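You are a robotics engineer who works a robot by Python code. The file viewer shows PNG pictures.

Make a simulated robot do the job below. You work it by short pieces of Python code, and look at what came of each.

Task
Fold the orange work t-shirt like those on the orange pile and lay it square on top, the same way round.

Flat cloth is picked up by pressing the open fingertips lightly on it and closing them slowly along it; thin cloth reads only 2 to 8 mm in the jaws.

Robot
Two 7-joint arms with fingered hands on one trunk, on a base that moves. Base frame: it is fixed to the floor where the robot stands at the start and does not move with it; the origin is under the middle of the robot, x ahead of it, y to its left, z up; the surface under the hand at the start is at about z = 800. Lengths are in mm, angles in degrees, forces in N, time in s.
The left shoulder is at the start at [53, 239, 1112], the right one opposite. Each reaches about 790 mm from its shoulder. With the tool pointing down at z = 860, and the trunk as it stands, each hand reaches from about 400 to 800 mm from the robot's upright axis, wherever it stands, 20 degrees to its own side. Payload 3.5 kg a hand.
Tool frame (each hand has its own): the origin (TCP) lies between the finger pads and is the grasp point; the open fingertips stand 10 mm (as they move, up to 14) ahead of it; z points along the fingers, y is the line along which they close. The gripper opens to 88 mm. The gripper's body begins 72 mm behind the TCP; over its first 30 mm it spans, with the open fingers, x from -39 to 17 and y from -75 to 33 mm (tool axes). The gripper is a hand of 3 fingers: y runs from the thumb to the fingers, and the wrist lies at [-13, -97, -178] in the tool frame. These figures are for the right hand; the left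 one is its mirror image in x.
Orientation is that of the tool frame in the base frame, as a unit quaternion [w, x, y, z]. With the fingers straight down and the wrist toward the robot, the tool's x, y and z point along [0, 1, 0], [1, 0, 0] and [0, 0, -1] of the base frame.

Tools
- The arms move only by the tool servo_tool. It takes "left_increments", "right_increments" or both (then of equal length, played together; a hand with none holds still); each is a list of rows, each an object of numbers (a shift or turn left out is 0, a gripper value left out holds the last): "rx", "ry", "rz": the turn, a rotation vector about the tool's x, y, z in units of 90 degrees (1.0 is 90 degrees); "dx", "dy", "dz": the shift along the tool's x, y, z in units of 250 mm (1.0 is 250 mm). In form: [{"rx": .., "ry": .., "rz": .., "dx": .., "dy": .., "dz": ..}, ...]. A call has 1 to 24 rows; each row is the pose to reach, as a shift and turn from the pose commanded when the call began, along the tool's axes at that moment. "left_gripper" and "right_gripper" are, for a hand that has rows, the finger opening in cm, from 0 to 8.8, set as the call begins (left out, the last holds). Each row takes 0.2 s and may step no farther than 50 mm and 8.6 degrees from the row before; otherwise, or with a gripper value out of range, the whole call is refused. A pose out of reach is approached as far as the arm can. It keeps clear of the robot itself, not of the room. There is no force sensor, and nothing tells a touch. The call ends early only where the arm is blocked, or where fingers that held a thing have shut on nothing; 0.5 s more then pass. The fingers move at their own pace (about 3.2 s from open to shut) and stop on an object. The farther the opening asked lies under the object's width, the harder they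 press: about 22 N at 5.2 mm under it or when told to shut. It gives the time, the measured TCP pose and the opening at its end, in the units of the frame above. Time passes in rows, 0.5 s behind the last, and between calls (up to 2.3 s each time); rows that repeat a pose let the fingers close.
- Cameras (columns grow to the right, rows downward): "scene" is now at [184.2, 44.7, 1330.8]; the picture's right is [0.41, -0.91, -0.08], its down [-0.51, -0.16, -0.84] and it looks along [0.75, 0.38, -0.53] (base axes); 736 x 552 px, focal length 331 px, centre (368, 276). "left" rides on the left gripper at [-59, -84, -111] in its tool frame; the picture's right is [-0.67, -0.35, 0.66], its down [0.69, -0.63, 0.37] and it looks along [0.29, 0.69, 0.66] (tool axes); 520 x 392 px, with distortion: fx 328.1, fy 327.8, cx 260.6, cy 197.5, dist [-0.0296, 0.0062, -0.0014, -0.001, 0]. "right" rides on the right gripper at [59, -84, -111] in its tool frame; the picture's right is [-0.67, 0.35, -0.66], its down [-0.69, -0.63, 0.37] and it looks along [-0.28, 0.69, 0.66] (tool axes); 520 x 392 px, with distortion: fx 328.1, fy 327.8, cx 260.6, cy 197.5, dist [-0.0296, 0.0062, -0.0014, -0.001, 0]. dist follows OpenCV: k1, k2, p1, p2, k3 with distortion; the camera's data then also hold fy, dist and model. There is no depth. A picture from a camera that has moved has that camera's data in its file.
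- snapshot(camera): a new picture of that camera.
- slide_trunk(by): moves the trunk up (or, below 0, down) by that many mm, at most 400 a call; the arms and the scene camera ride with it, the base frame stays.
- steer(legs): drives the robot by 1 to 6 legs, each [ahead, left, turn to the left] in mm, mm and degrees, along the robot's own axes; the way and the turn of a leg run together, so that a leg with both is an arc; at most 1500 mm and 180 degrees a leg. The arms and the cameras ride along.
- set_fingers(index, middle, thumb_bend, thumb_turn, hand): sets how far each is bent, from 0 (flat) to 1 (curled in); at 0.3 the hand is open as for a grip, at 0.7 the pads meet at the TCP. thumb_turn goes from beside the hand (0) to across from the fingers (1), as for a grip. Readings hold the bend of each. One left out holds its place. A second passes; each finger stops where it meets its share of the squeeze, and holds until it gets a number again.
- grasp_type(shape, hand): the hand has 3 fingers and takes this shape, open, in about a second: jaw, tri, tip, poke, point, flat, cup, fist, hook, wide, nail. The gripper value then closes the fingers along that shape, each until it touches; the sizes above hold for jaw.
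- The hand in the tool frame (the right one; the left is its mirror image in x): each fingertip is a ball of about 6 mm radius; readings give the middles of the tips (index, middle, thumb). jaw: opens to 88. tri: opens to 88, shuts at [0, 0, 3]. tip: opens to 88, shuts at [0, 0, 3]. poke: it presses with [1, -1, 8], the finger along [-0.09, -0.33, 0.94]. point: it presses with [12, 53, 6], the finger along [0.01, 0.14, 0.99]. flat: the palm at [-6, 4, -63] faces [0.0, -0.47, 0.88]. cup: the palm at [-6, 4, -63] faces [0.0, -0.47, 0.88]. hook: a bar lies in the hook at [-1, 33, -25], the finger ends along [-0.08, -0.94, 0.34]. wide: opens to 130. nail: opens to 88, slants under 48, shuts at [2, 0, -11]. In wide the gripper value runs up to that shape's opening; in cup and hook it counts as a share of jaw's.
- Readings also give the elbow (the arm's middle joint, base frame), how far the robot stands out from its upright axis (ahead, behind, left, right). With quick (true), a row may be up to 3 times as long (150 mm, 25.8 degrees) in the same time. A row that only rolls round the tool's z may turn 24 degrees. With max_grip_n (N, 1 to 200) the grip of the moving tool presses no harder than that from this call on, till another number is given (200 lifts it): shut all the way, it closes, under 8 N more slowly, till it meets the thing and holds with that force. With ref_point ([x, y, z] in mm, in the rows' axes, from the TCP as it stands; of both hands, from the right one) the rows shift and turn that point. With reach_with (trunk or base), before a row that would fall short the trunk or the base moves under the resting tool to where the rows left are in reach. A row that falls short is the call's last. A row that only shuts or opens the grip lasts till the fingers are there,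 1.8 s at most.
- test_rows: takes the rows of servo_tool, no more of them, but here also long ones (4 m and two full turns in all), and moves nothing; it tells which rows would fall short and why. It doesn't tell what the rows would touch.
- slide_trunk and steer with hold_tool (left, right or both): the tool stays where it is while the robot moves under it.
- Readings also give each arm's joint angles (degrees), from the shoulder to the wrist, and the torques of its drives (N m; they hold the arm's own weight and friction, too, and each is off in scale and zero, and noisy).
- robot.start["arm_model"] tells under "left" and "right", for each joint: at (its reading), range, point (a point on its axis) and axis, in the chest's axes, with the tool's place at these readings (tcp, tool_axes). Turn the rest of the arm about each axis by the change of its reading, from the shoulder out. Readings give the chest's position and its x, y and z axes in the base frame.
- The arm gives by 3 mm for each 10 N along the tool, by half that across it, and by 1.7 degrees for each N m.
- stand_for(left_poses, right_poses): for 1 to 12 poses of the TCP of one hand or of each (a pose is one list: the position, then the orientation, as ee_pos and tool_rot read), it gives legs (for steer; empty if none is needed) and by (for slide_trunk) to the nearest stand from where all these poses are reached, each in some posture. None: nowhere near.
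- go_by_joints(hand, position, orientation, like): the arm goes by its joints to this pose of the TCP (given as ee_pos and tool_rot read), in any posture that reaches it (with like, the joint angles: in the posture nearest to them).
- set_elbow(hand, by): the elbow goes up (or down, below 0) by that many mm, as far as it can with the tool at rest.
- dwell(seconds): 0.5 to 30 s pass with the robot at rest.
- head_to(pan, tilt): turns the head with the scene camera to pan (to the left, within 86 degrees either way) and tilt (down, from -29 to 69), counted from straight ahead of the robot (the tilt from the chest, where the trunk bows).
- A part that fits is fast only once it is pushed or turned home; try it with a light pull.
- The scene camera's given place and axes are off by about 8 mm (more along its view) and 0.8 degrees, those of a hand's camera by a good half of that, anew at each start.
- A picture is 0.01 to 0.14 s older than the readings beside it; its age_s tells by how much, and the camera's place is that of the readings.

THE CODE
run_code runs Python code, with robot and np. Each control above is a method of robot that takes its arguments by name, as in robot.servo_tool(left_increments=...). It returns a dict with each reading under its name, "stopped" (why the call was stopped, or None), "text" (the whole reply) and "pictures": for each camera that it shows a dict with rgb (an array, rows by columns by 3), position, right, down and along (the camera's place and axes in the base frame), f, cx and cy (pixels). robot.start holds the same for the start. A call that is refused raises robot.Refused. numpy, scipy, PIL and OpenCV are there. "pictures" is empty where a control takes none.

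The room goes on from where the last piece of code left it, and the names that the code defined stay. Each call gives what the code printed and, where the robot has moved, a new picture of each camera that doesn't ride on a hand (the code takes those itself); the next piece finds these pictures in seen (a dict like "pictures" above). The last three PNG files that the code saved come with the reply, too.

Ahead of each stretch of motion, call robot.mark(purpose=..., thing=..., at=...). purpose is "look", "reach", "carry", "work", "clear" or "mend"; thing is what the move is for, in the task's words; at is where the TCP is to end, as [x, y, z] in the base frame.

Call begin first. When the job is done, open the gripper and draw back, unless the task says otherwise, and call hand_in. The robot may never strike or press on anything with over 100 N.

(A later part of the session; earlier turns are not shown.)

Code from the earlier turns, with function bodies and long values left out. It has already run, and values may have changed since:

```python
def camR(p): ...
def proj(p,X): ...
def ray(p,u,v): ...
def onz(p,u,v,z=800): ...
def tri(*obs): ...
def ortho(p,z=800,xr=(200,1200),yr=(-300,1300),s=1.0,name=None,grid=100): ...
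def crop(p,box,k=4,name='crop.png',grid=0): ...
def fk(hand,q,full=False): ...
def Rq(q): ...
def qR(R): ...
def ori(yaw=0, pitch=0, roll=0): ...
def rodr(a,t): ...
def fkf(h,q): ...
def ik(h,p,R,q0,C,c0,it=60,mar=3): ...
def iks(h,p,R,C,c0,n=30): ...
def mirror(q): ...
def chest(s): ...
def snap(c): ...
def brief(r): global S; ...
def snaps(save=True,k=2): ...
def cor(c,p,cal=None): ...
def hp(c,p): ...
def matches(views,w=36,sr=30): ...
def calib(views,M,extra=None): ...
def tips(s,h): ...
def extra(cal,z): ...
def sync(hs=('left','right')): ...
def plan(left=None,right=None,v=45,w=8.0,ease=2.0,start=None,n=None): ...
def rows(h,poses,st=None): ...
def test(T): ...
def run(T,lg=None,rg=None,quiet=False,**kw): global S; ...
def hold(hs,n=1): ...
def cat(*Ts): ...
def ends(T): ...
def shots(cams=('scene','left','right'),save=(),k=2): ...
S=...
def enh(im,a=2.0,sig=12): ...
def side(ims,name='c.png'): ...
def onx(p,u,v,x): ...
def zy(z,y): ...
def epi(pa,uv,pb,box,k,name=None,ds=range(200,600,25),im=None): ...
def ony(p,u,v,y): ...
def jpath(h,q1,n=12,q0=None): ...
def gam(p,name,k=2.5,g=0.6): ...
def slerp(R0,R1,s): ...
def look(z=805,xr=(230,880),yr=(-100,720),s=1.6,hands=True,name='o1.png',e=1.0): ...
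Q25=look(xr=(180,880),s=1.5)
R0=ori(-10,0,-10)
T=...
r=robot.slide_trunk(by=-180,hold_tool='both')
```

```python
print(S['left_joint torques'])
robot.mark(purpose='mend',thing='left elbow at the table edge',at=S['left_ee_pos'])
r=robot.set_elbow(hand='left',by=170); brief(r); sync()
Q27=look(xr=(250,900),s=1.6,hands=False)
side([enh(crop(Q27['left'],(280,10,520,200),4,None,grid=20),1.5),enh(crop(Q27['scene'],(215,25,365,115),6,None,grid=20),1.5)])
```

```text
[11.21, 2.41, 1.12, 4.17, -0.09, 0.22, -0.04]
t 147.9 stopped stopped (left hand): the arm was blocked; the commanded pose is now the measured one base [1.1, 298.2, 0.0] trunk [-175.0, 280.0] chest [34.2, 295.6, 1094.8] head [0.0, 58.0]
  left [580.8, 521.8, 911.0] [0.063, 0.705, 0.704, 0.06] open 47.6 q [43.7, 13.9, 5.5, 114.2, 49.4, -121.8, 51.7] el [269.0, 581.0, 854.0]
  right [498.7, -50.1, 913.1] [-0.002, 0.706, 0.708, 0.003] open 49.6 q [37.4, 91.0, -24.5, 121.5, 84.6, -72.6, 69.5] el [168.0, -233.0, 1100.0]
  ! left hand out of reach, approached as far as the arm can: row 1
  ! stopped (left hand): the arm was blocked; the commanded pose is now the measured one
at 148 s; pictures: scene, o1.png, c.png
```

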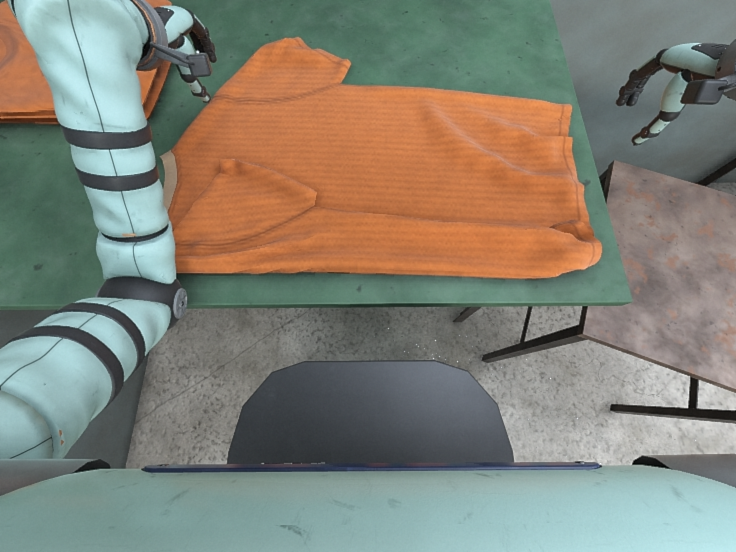

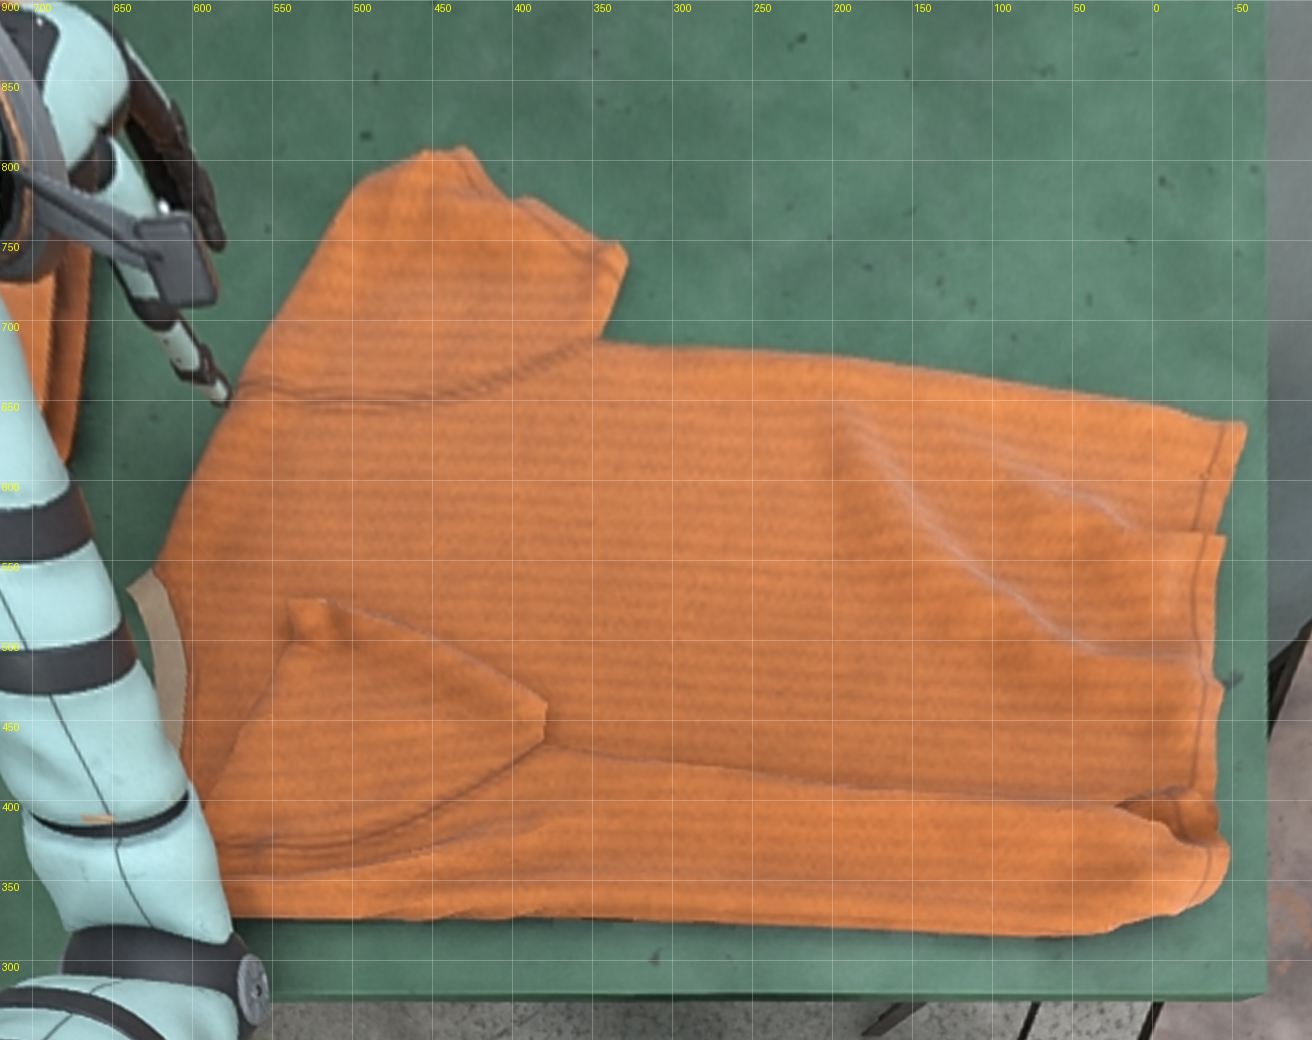

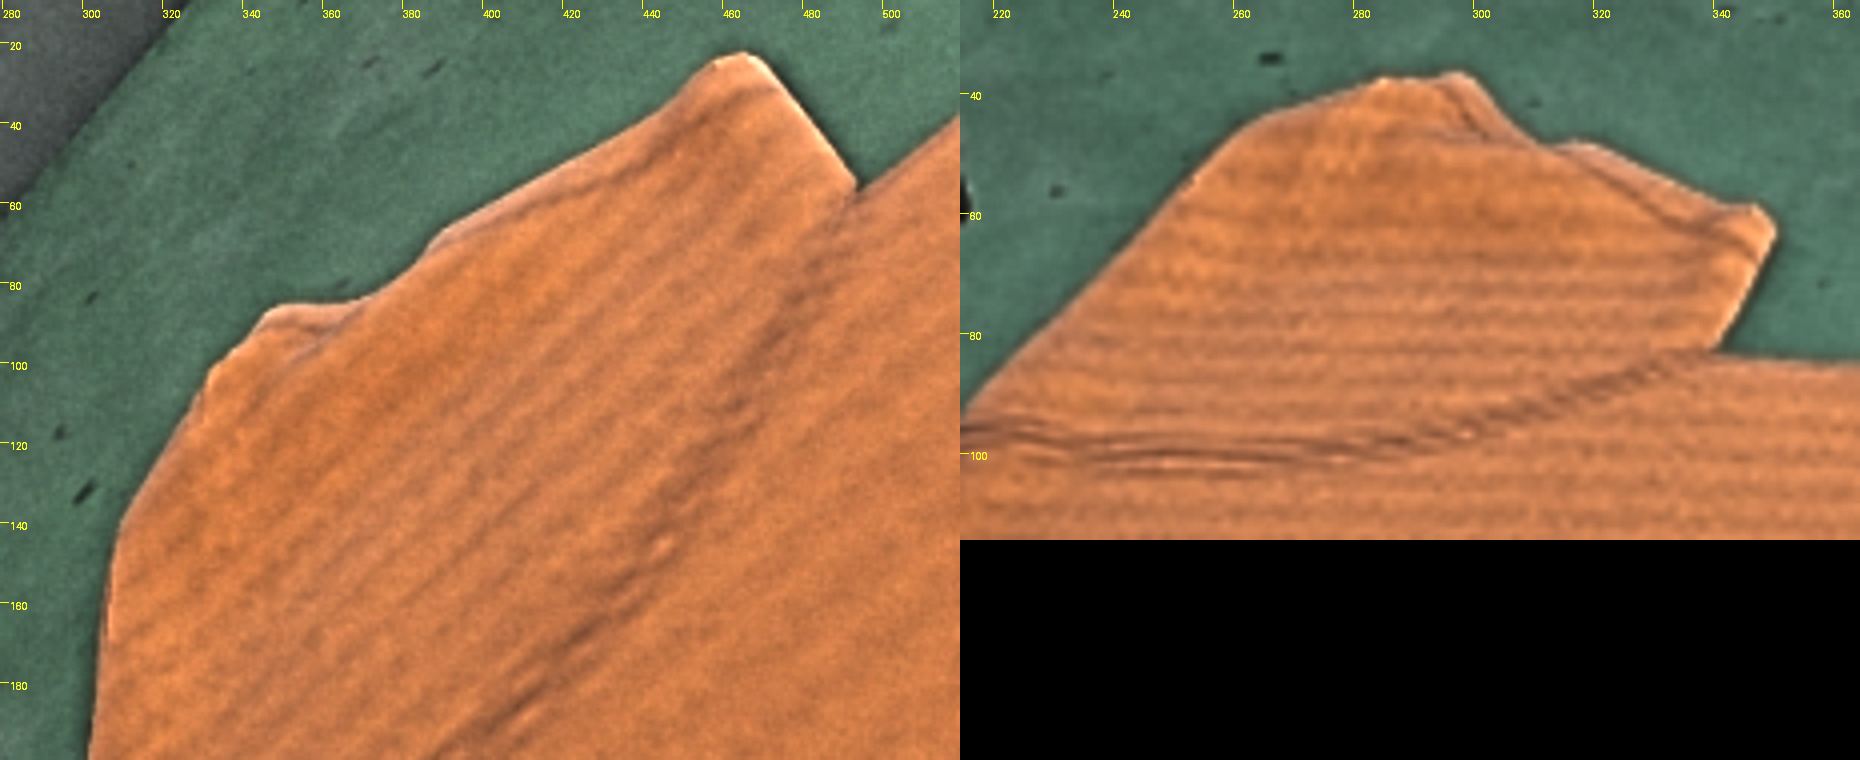

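```python
r=robot.slide_trunk(by=50); brief(r); sync()
if not r['stopped'] and r['left_elbow'][2]>880:
    r=robot.set_elbow(hand='left',by=150); brief(r); sync()
```

```text
t 149.1 stopped None base [1.1, 298.2, 0.0] trunk [-225.0, 230.0] chest [16.2, 295.4, 1147.9] head [0.0, 58.0]
  left [581.8, 521.4, 959.5] [0.061, 0.705, 0.704, 0.06] open 47.6 q [42.7, 4.8, 11.2, 109.1, 40.1, -117.5, 40.0] el [255.0, 538.0, 911.0]
  right [499.8, -50.1, 961.2] [-0.004, 0.706, 0.708, 0.003] open 49.6 q [42.4, 87.7, -33.7, 117.4, 83.6, -72.0, 68.0] el [164.0, -228.0, 1149.0]
t 150.8 stopped None base [1.1, 298.2, 0.0] trunk [-225.0, 230.0] chest [15.1, 296.1, 1148.9] head [0.0, 58.0]
  left [581.4, 522.3, 960.4] [0.062, 0.705, 0.704, 0.06] open 47.6 q [53.6, 56.9, -36.4, 109.7, 63.8, -90.5, 80.1] el [265.0, 743.0, 1055.0]
  right [499.1, -49.5, 962.4] [-0.003, 0.706, 0.708, 0.003] open 49.6 q [42.3, 87.6, -33.7, 117.4, 83.4, -71.9, 68.0] el [164.0, -228.0, 1150.0]
at 151 s; pictures: scene
```

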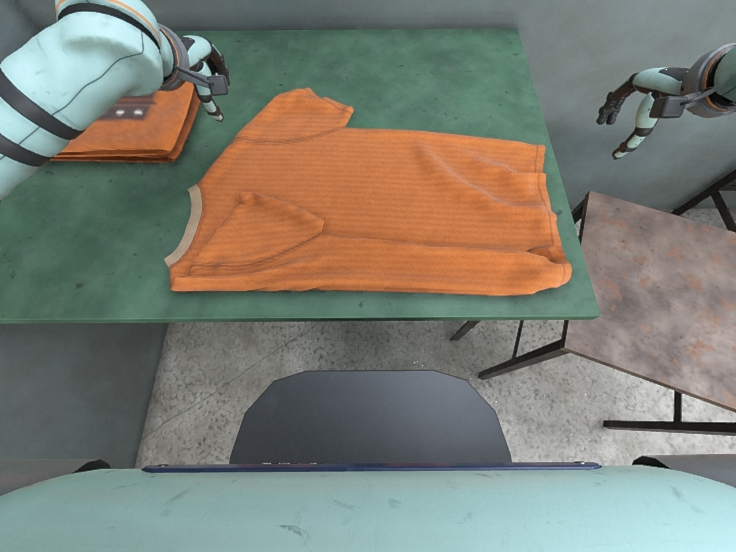

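```python
robot.mark(purpose='reach',thing='far cuff and hem corner of the orange t-shirt',at=[765,480,812])
r=robot.steer(legs=[[45,0,0]]); S=r
r=robot.slide_trunk(by=-45); brief(r); sync()
T=plan(left=[([730,490,890],ori(0,4)),([765,480,855],ori(0,2))],right=[([595,-40,890],ori(0,0)),([618,-36,855],ori(0,0))],v=35)
r=test(cat(T,plan(left=[[765,480,811]],right=[[618,-36,811]],start=ends(T))))
if 'every row' in r['text']:
    run(T,lg=4.6,rg=4.6); Q28=look(xr=(250,900),s=1.6)
```

```text
t 153.4 stopped None base [44.7, 297.8, 0.0] trunk [-181.0, 274.0] chest [77.0, 296.6, 1101.9] head [0.0, 58.0]
  left [625.7, 522.6, 916.8] [0.062, 0.705, 0.704, 0.06] open 47.6 q [53.2, 57.4, -31.7, 114.2, 65.3, -95.2, 81.6] el [319.0, 747.0, 996.0]
  right [543.1, -49.1, 918.8] [-0.003, 0.706, 0.708, 0.003] open 49.6 q [42.7, 93.6, -32.4, 121.4, 83.9, -68.6, 69.8] el [211.1, -231.0, 1123.0]
9 rows: every row is in reach
left fingertips at the last pose, as now bent (base frame): [[797.0, 474.0, 808.0], [797.0, 488.0, 808.0], [735.0, 479.0, 806.0]]
right fingertips at the last pose, as now bent (base frame): [[650.0, -31.0, 807.0], [650.0, -45.0, 807.0], [587.0, -36.0, 807.0]]
t 155.3 stopped None base [44.6, 297.8, 0.0] trunk [-181.0, 274.0] chest [78.5, 296.1, 1101.7] head [0.0, 58.0]
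  left [766.0, 479.0, 853.7] [0.012, 0.706, 0.708, 0.012] open 46.4 q [71.6, 34.0, -39.6, 62.5, 59.6, -78.0, 57.2] el [404.0, 622.0, 1002.0]
  right [619.0, -36.7, 853.9] [0.001, 0.706, 0.708, 0.002] open 46.1 q [48.9, 73.6, -39.0, 103.9, 73.9, -71.5, 64.2] el [274.0, -201.0, 1043.0]
  ! left joints allow a turn about the tool's z of: [50.0, -60.0]
  ! right joints allow a turn about the tool's z of: [80.0, -150.0]
at 155 s; pictures: scene, o1.png, hands.png
```

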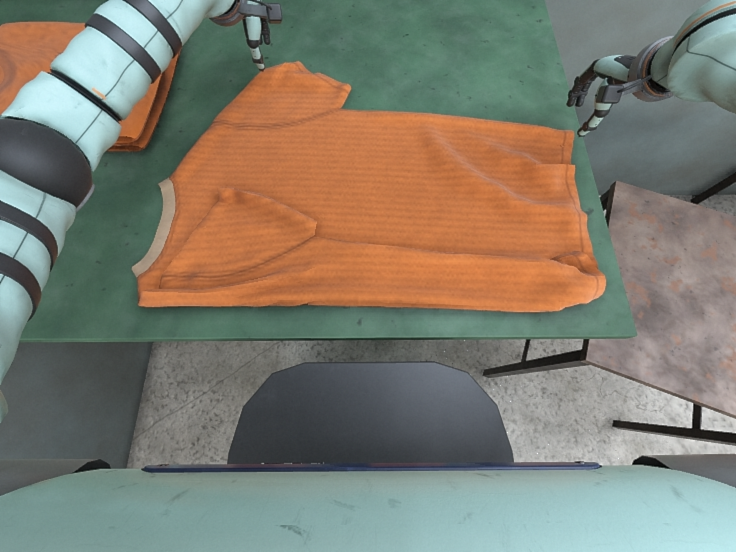

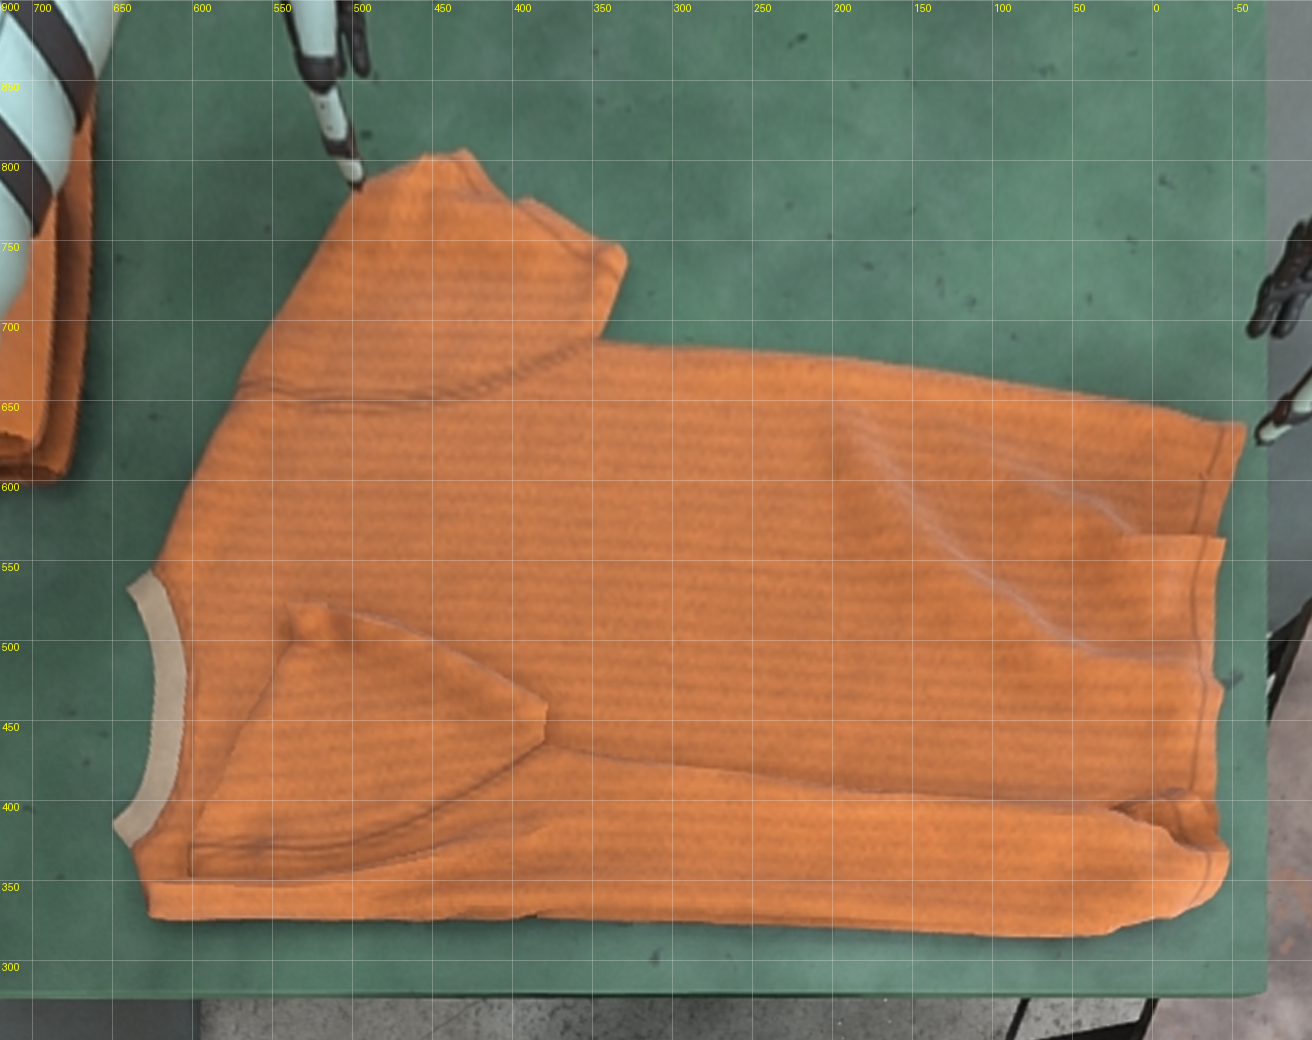

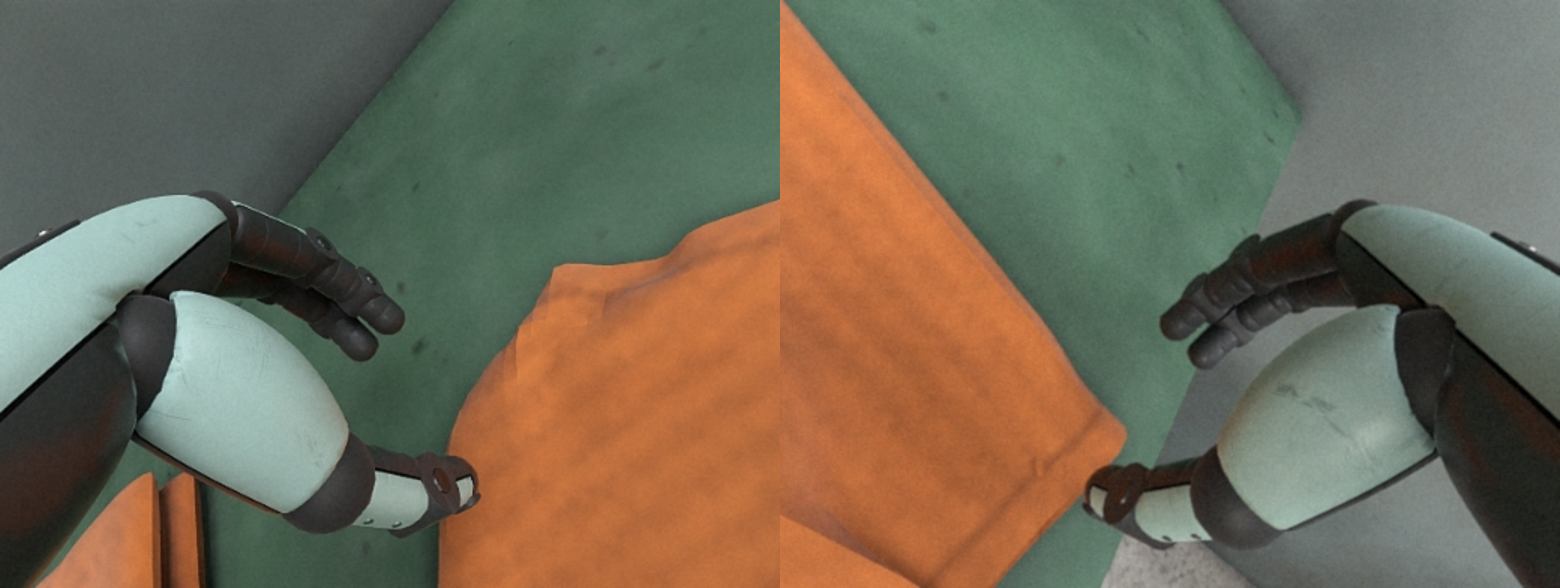

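```python
run(plan(left=[([760,479,811],ori(0,1))],right=[[622,-30,811]],v=20),quiet=True)
run(hold(['left','right'],1),lg=0,rg=0,quiet=True); print(S['left_opening'],S['right_opening'],S['left_ee_pos'],S['right_ee_pos'])
robot.mark(purpose='work',thing='pull the pleat out of the hem of the orange t-shirt',at=[690,-24,822])
run(plan(left=[[760,479,818],[762,480,822]],right=[[640,-29,822],[688,-24,822]],v=15))
Q29=look(xr=(250,900),s=1.6)
```

```text
0.0 0.0 [760.4, 477.3, 811.7] [622.7, -29.9, 811.7]
t 161.1 stopped None base [44.7, 297.8, 0.0] trunk [-181.0, 274.0] chest [78.8, 296.4, 1101.7] head [0.0, 58.0]
  left [763.1, 479.8, 820.1] [0.005, 0.706, 0.708, 0.006] open 0.0 q [69.6, 32.4, -40.2, 59.9, 57.4, -74.3, 55.6] el [400.0, 617.0, 989.0]
  right [689.0, -24.4, 820.9] [0.0, 0.706, 0.708, 0.001] open 0.0 q [56.3, 59.8, -42.4, 83.6, 70.5, -68.6, 54.2] el [325.0, -155.0, 1009.0]
  ! left joints allow a turn about the tool's z of: [50.0, -60.0]
  ! right joints allow a turn about the tool's z of: [110.0, -80.0]
at 161 s; pictures: scene, o1.png, hands.png
```

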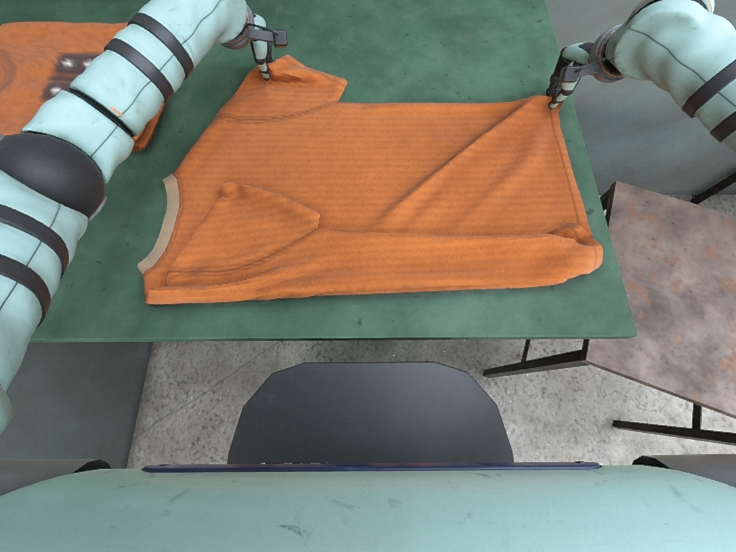

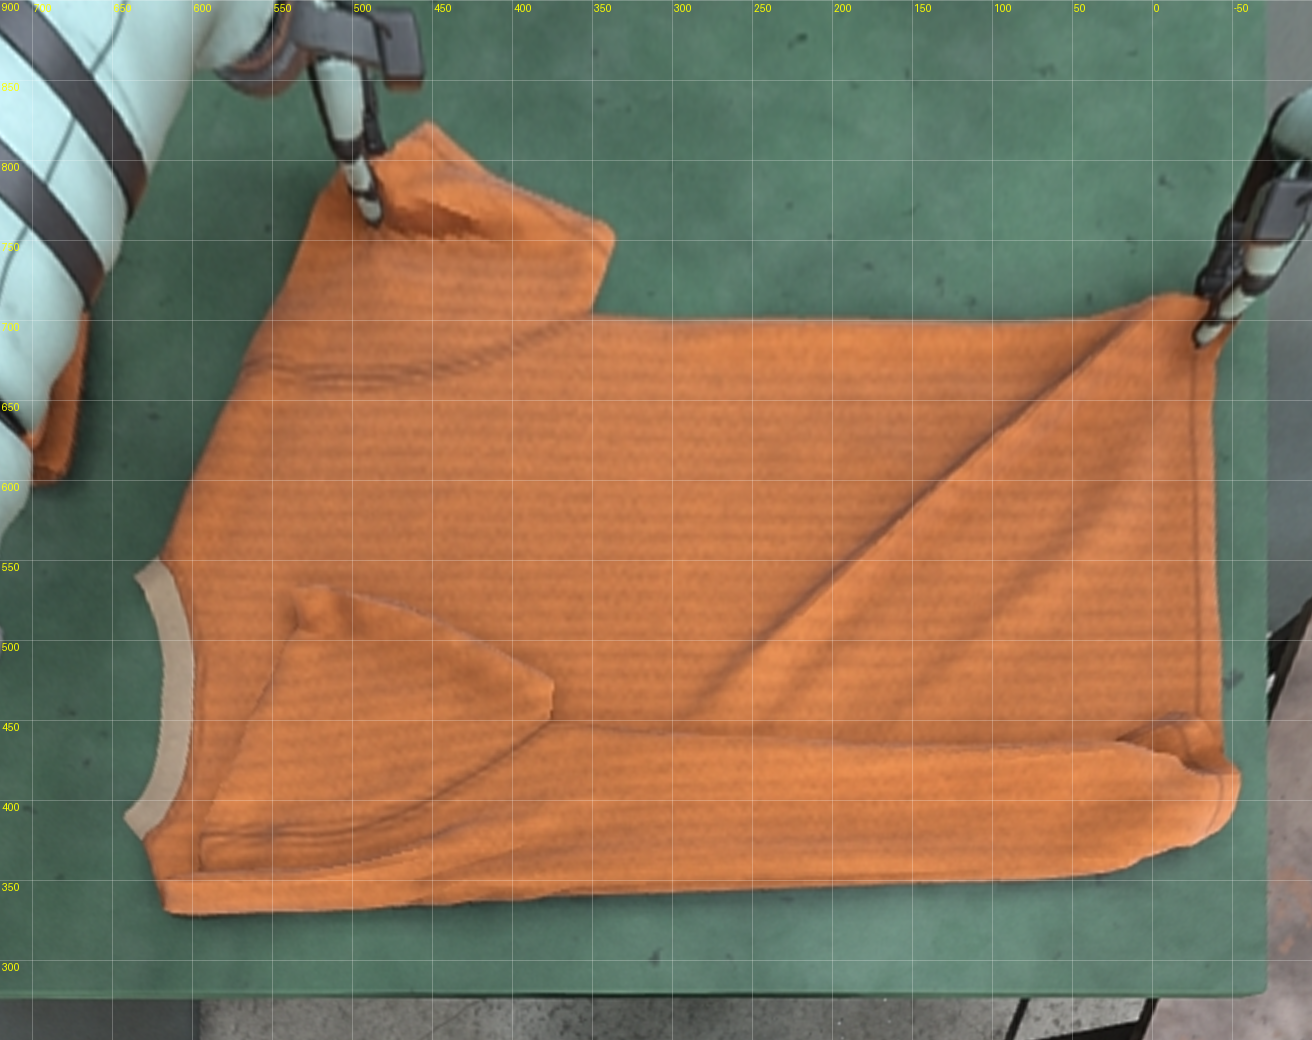

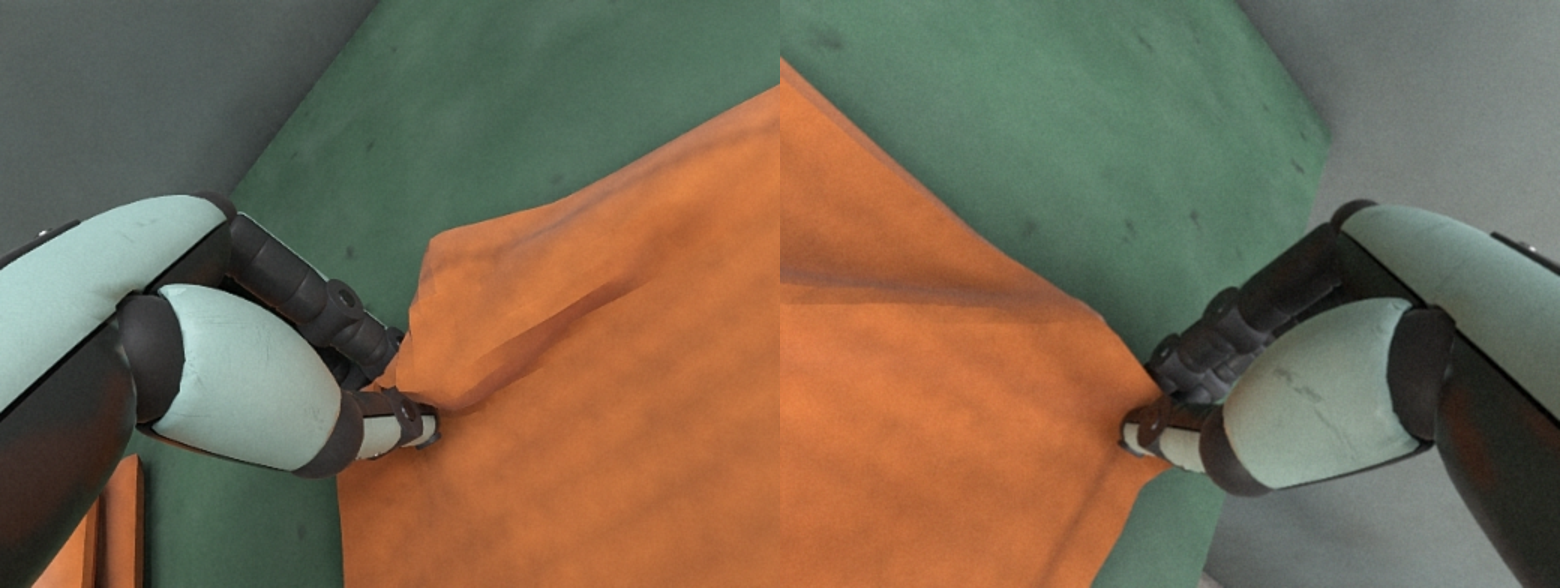

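```python
T=plan(left=[([700,480,878],ori(0,12)),([610,478,900],ori(0,20)),([525,477,870],ori(0,27)),([478,476,842],ori(0,30))],
       right=[([662,-25,840],ori(0,12)),([628,-27,851],ori(0,20)),([598,-29,843],ori(0,27)),([582,-30,833],ori(0,30))],v=32)
r=test(T)
if 'every row' in r['text']:
    robot.mark(purpose='work',thing='fold the far side of the orange t-shirt in',at=[478,476,842])
    run(T); Q30=look(xr=(250,900),s=1.6)
```

```text
13 rows: every row is in reach
left fingertips at the last pose, as now bent (base frame): [[481.0, 471.0, 839.0], [480.0, 487.0, 838.0], [473.0, 478.0, 833.0]]
right fingertips at the last pose, as now bent (base frame): [[586.0, -25.0, 830.0], [587.0, -38.0, 830.0], [576.0, -30.0, 824.0]]
t 164.3 stopped None base [44.7, 297.8, 0.0] trunk [-181.0, 274.0] chest [76.8, 296.5, 1101.0] head [0.0, 58.0]
  left [478.8, 475.3, 840.7] [0.183, 0.684, 0.682, 0.183] open 0.0 q [24.1, 53.1, -46.2, 143.5, 10.5, -96.9, 101.5] el [208.0, 756.0, 905.0]
  right [582.6, -30.0, 832.4] [0.181, 0.683, 0.684, 0.183] open 0.0 q [16.8, 68.8, -24.0, 120.6, 14.6, -52.0, 85.4] el [180.0, -215.0, 975.0]
  ! left joints allow a turn about the tool's z of: [100.0, -70.0]
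  ! right joints allow a turn about the tool's z of: [150.0, -290.0]
at 164 s; pictures: scene, o1.png, hands.png
```

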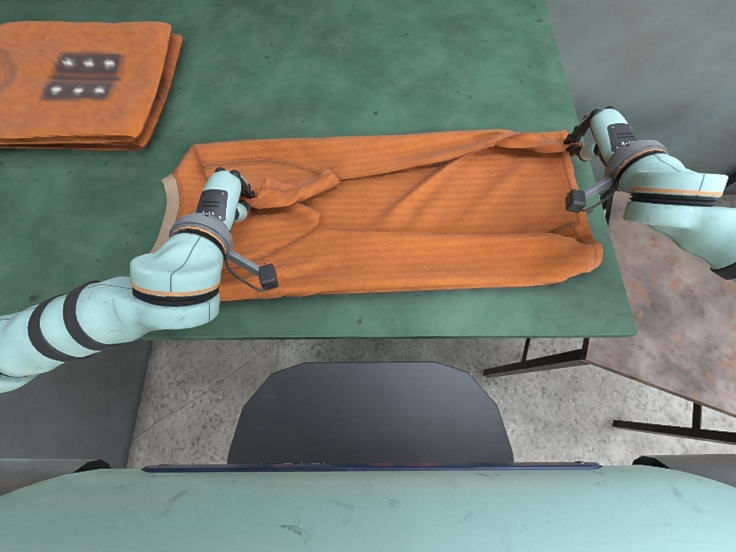

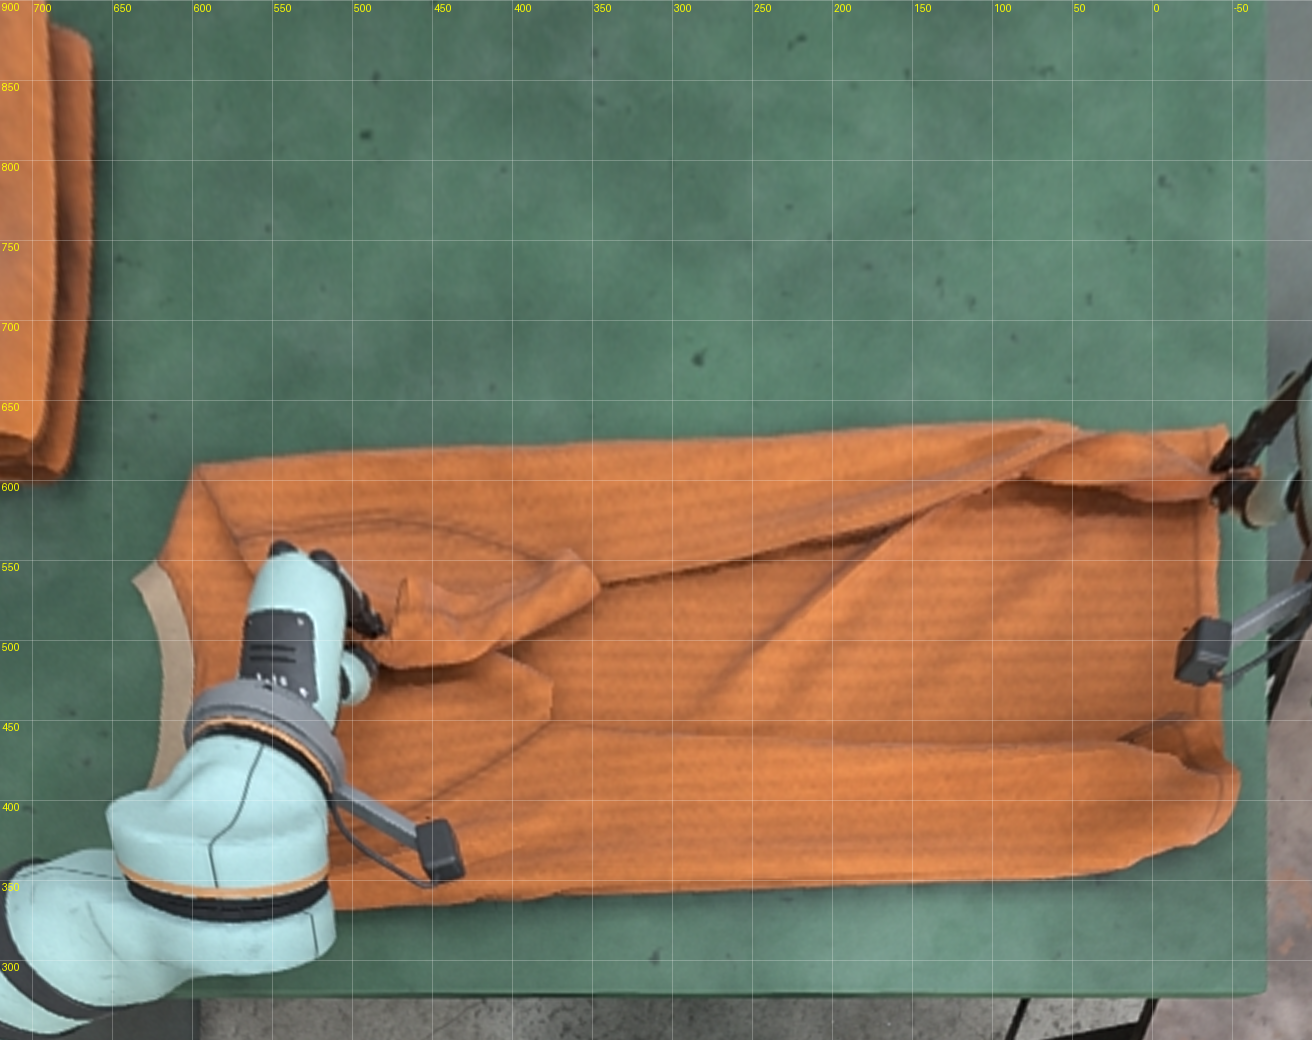

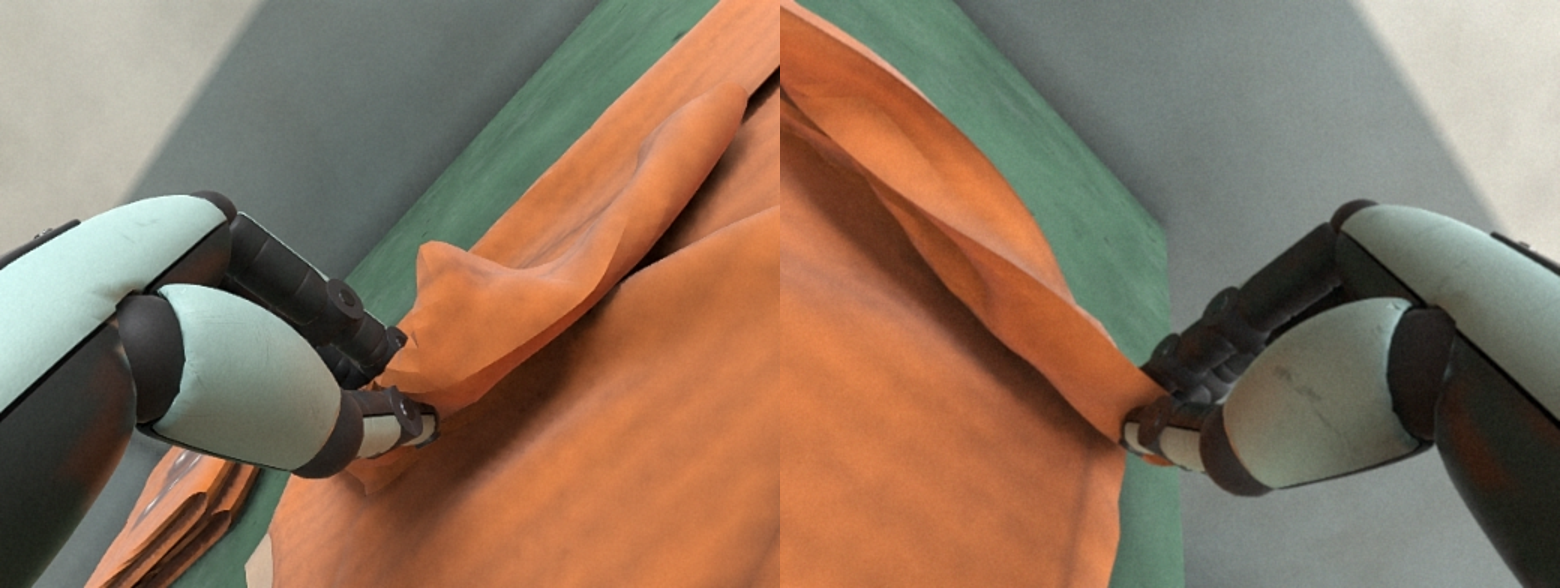

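```python
robot.mark(purpose='work',thing='fold the far side of the orange t-shirt in',at=[470,474,828])
T=plan(left=[([470,474,829],ori(-4,28))],right=[([562,-36,824],ori(0,38))],v=10); r=test(T)
run(T,quiet=True)
robot.mark(purpose='clear',thing='far side of the orange t-shirt',at=[450,474,880])
run(hold(['left','right'],1),lg=2.2,rg=2.2,quiet=True)
T=plan(left=[([452,474,834],ori(-8,20)),([440,474,850],ori(-10,10)),([450,480,900],ori(-10,0))],right=[([542,-38,826],ori(0,30)),([525,-40,840],ori(0,20)),([525,-50,900],ori(0,5))],v=22); r=test(T)
run(T,lg=3.5,rg=3.5); Q31=look(xr=(250,750),s=1.7)
```

```text
5 rows: every row is in reach
left fingertips at the last pose, as now bent (base frame): [[473.0, 468.0, 825.0], [474.0, 484.0, 824.0], [465.0, 476.0, 821.0]]
right fingertips at the last pose, as now bent (base frame): [[566.0, -31.0, 822.0], [568.0, -44.0, 822.0], [557.0, -36.0, 814.0]]
8 rows: left hand would fall short: row 2, 3, 4, 5, 6, 7, 8 (row 2: joint 4 at its end (1 is at the shoulder); short by 8.0 mm and 4.0 degrees; another posture of the arm reaches the last pose; with reach_with the robot looks for a place from which the rows are in reach)
left fingertips at the last pose, as now bent (base frame): [[467.0, 472.0, 896.0], [469.0, 485.0, 896.0], [433.0, 483.0, 897.0]]
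right fingertips at the last pose, as now bent (base frame): [[543.0, -45.0, 897.0], [543.0, -59.0, 897.0], [508.0, -50.0, 895.0]]
OFF left 73.0 25.5
OFF right 80.2 27.0
t 167.9 stopped None base [44.7, 297.8, 0.0] trunk [-181.0, 274.0] chest [76.3, 296.4, 1101.4] head [0.0, 58.0]
  left [464.0, 473.6, 828.6] [0.162, 0.722, 0.657, 0.145] open 35.1 q [9.5, 40.8, -29.6, 143.9, 14.3, -85.5, 74.2] el [139.9, 721.0, 855.0]
  right [546.9, -37.9, 823.8] [0.195, 0.681, 0.679, 0.195] open 34.8 q [5.8, 67.9, -18.6, 125.1, 5.3, -49.7, 88.5] el [139.0, -218.0, 969.0]
  ! left hand out of reach, approached as far as the arm can: row 2 (row 2: joint 4 at its end (1 is at the shoulder); short by 8.0 mm and 4.0 degrees)
  ! left joints allow a turn about the tool's z of: [360.0, -60.0]
  ! right joints allow a turn about the tool's z of: [130.0, -280.0]
at 168 s; pictures: scene, o1.png, hands.png
```

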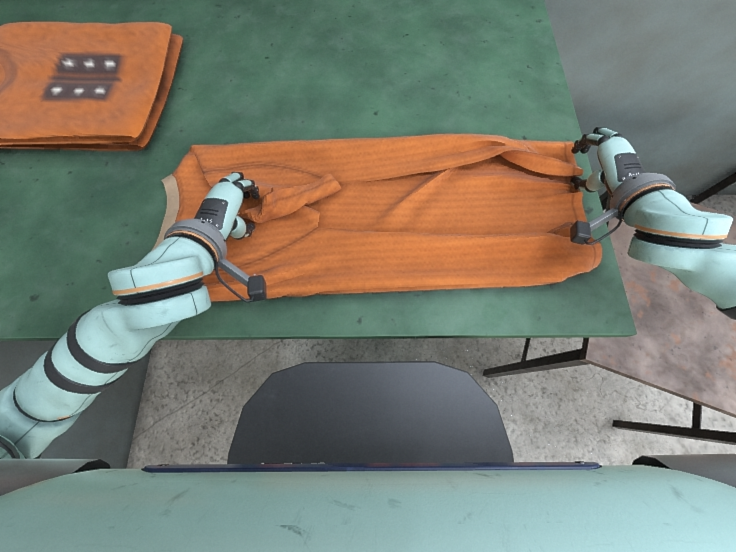

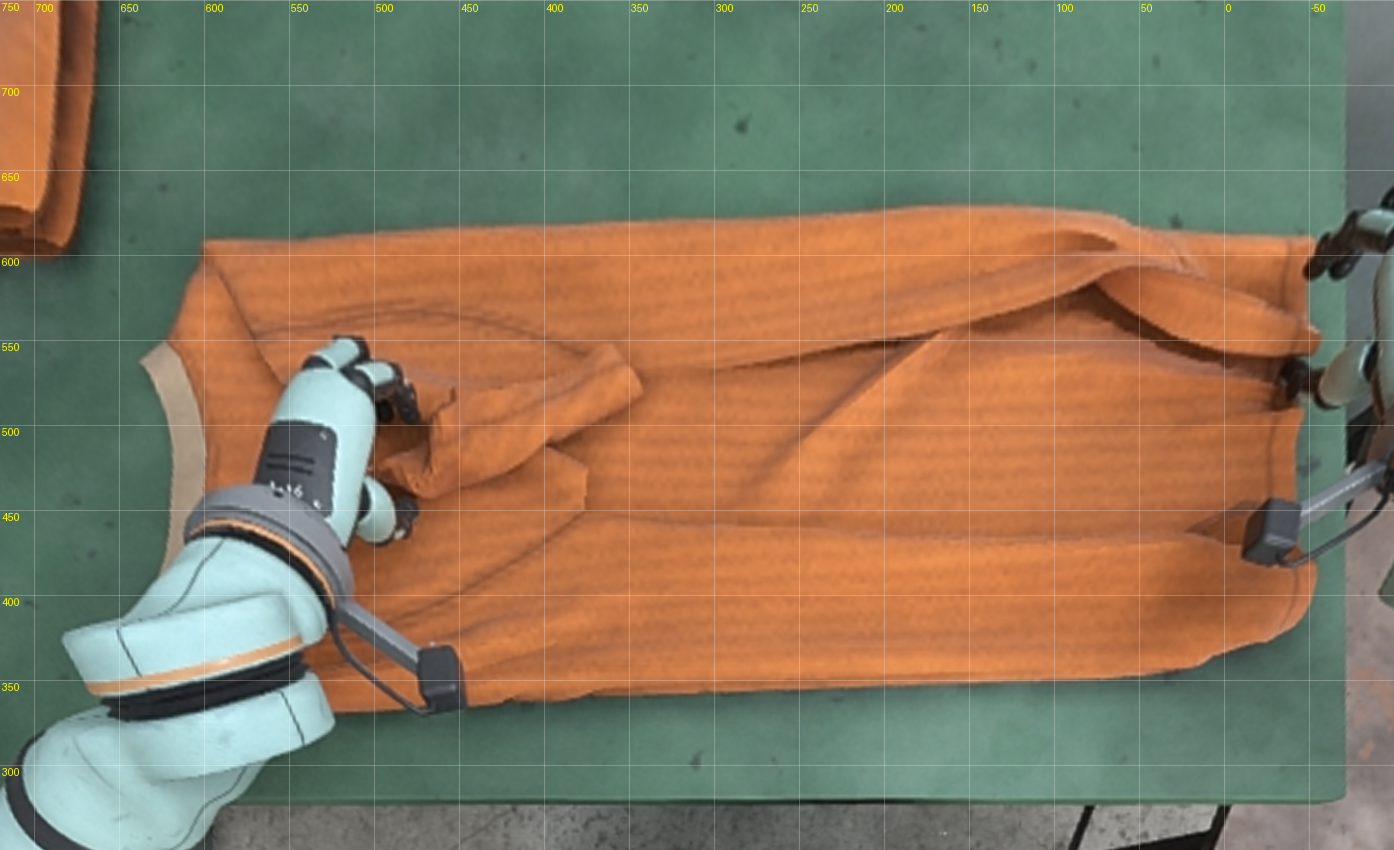

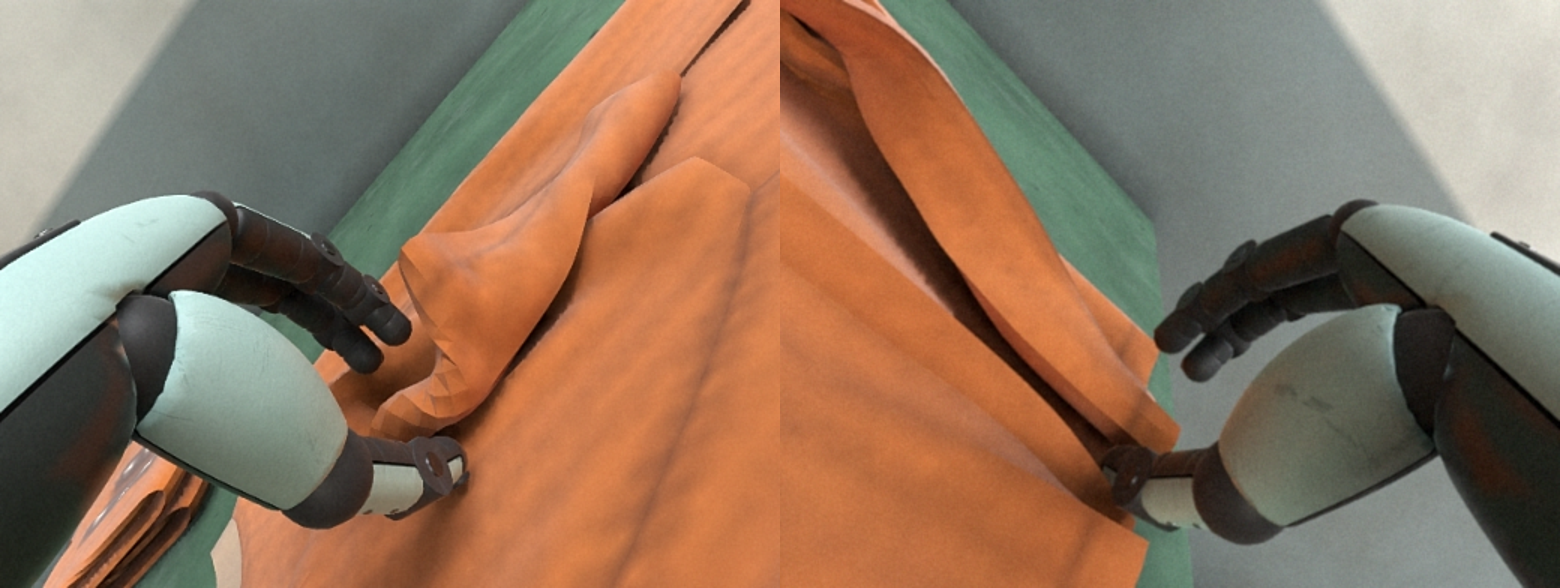

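```python
def go(T,**kw):
    n=len(next(iter(T.values()))); idx=np.unique(np.linspace(0,n-1,min(n,24)).round().astype(int))
    r=robot.test_rows(**{h+'_increments':rows(h,[T[h][i] for i in idx]) for h in T})
    if 'every row' not in r['text']: print('NOT RUN:',r['text']); raise RuntimeError('unreachable')
    if not run(T,**kw): raise RuntimeError('stopped')
robot.mark(purpose='clear',thing='far side of the orange t-shirt',at=[478,474,870])
go(plan(left=[([476,474,858],ori(-5,15))],right=[([552,-38,858],ori(0,22))],v=20),quiet=True)
r=robot.slide_trunk(by=70); brief(r); sync()
Q32=look(xr=(250,750),s=1.7)
enh(crop(Q32['scene'],(150,130,600,320),4,None,grid=20),1.2).save('c.png')
```

```text
t 171.2 stopped None base [44.6, 297.8, 0.0] trunk [-251.0, 204.0] chest [49.6, 295.6, 1175.0] head [0.0, 58.0]
  left [475.9, 473.8, 927.1] [0.094, 0.73, 0.671, 0.09] open 35.1 q [9.2, -9.5, -2.2, 137.5, 27.6, -106.6, 26.7] el [130.0, 484.0, 876.0]
  right [552.2, -37.3, 927.2] [0.133, 0.693, 0.696, 0.134] open 35.1 q [12.7, 62.0, -13.3, 121.0, 39.5, -62.6, 64.9] el [153.0, -202.0, 1028.0]
at 171 s; pictures: scene, o1.png, hands.png, c.png
```

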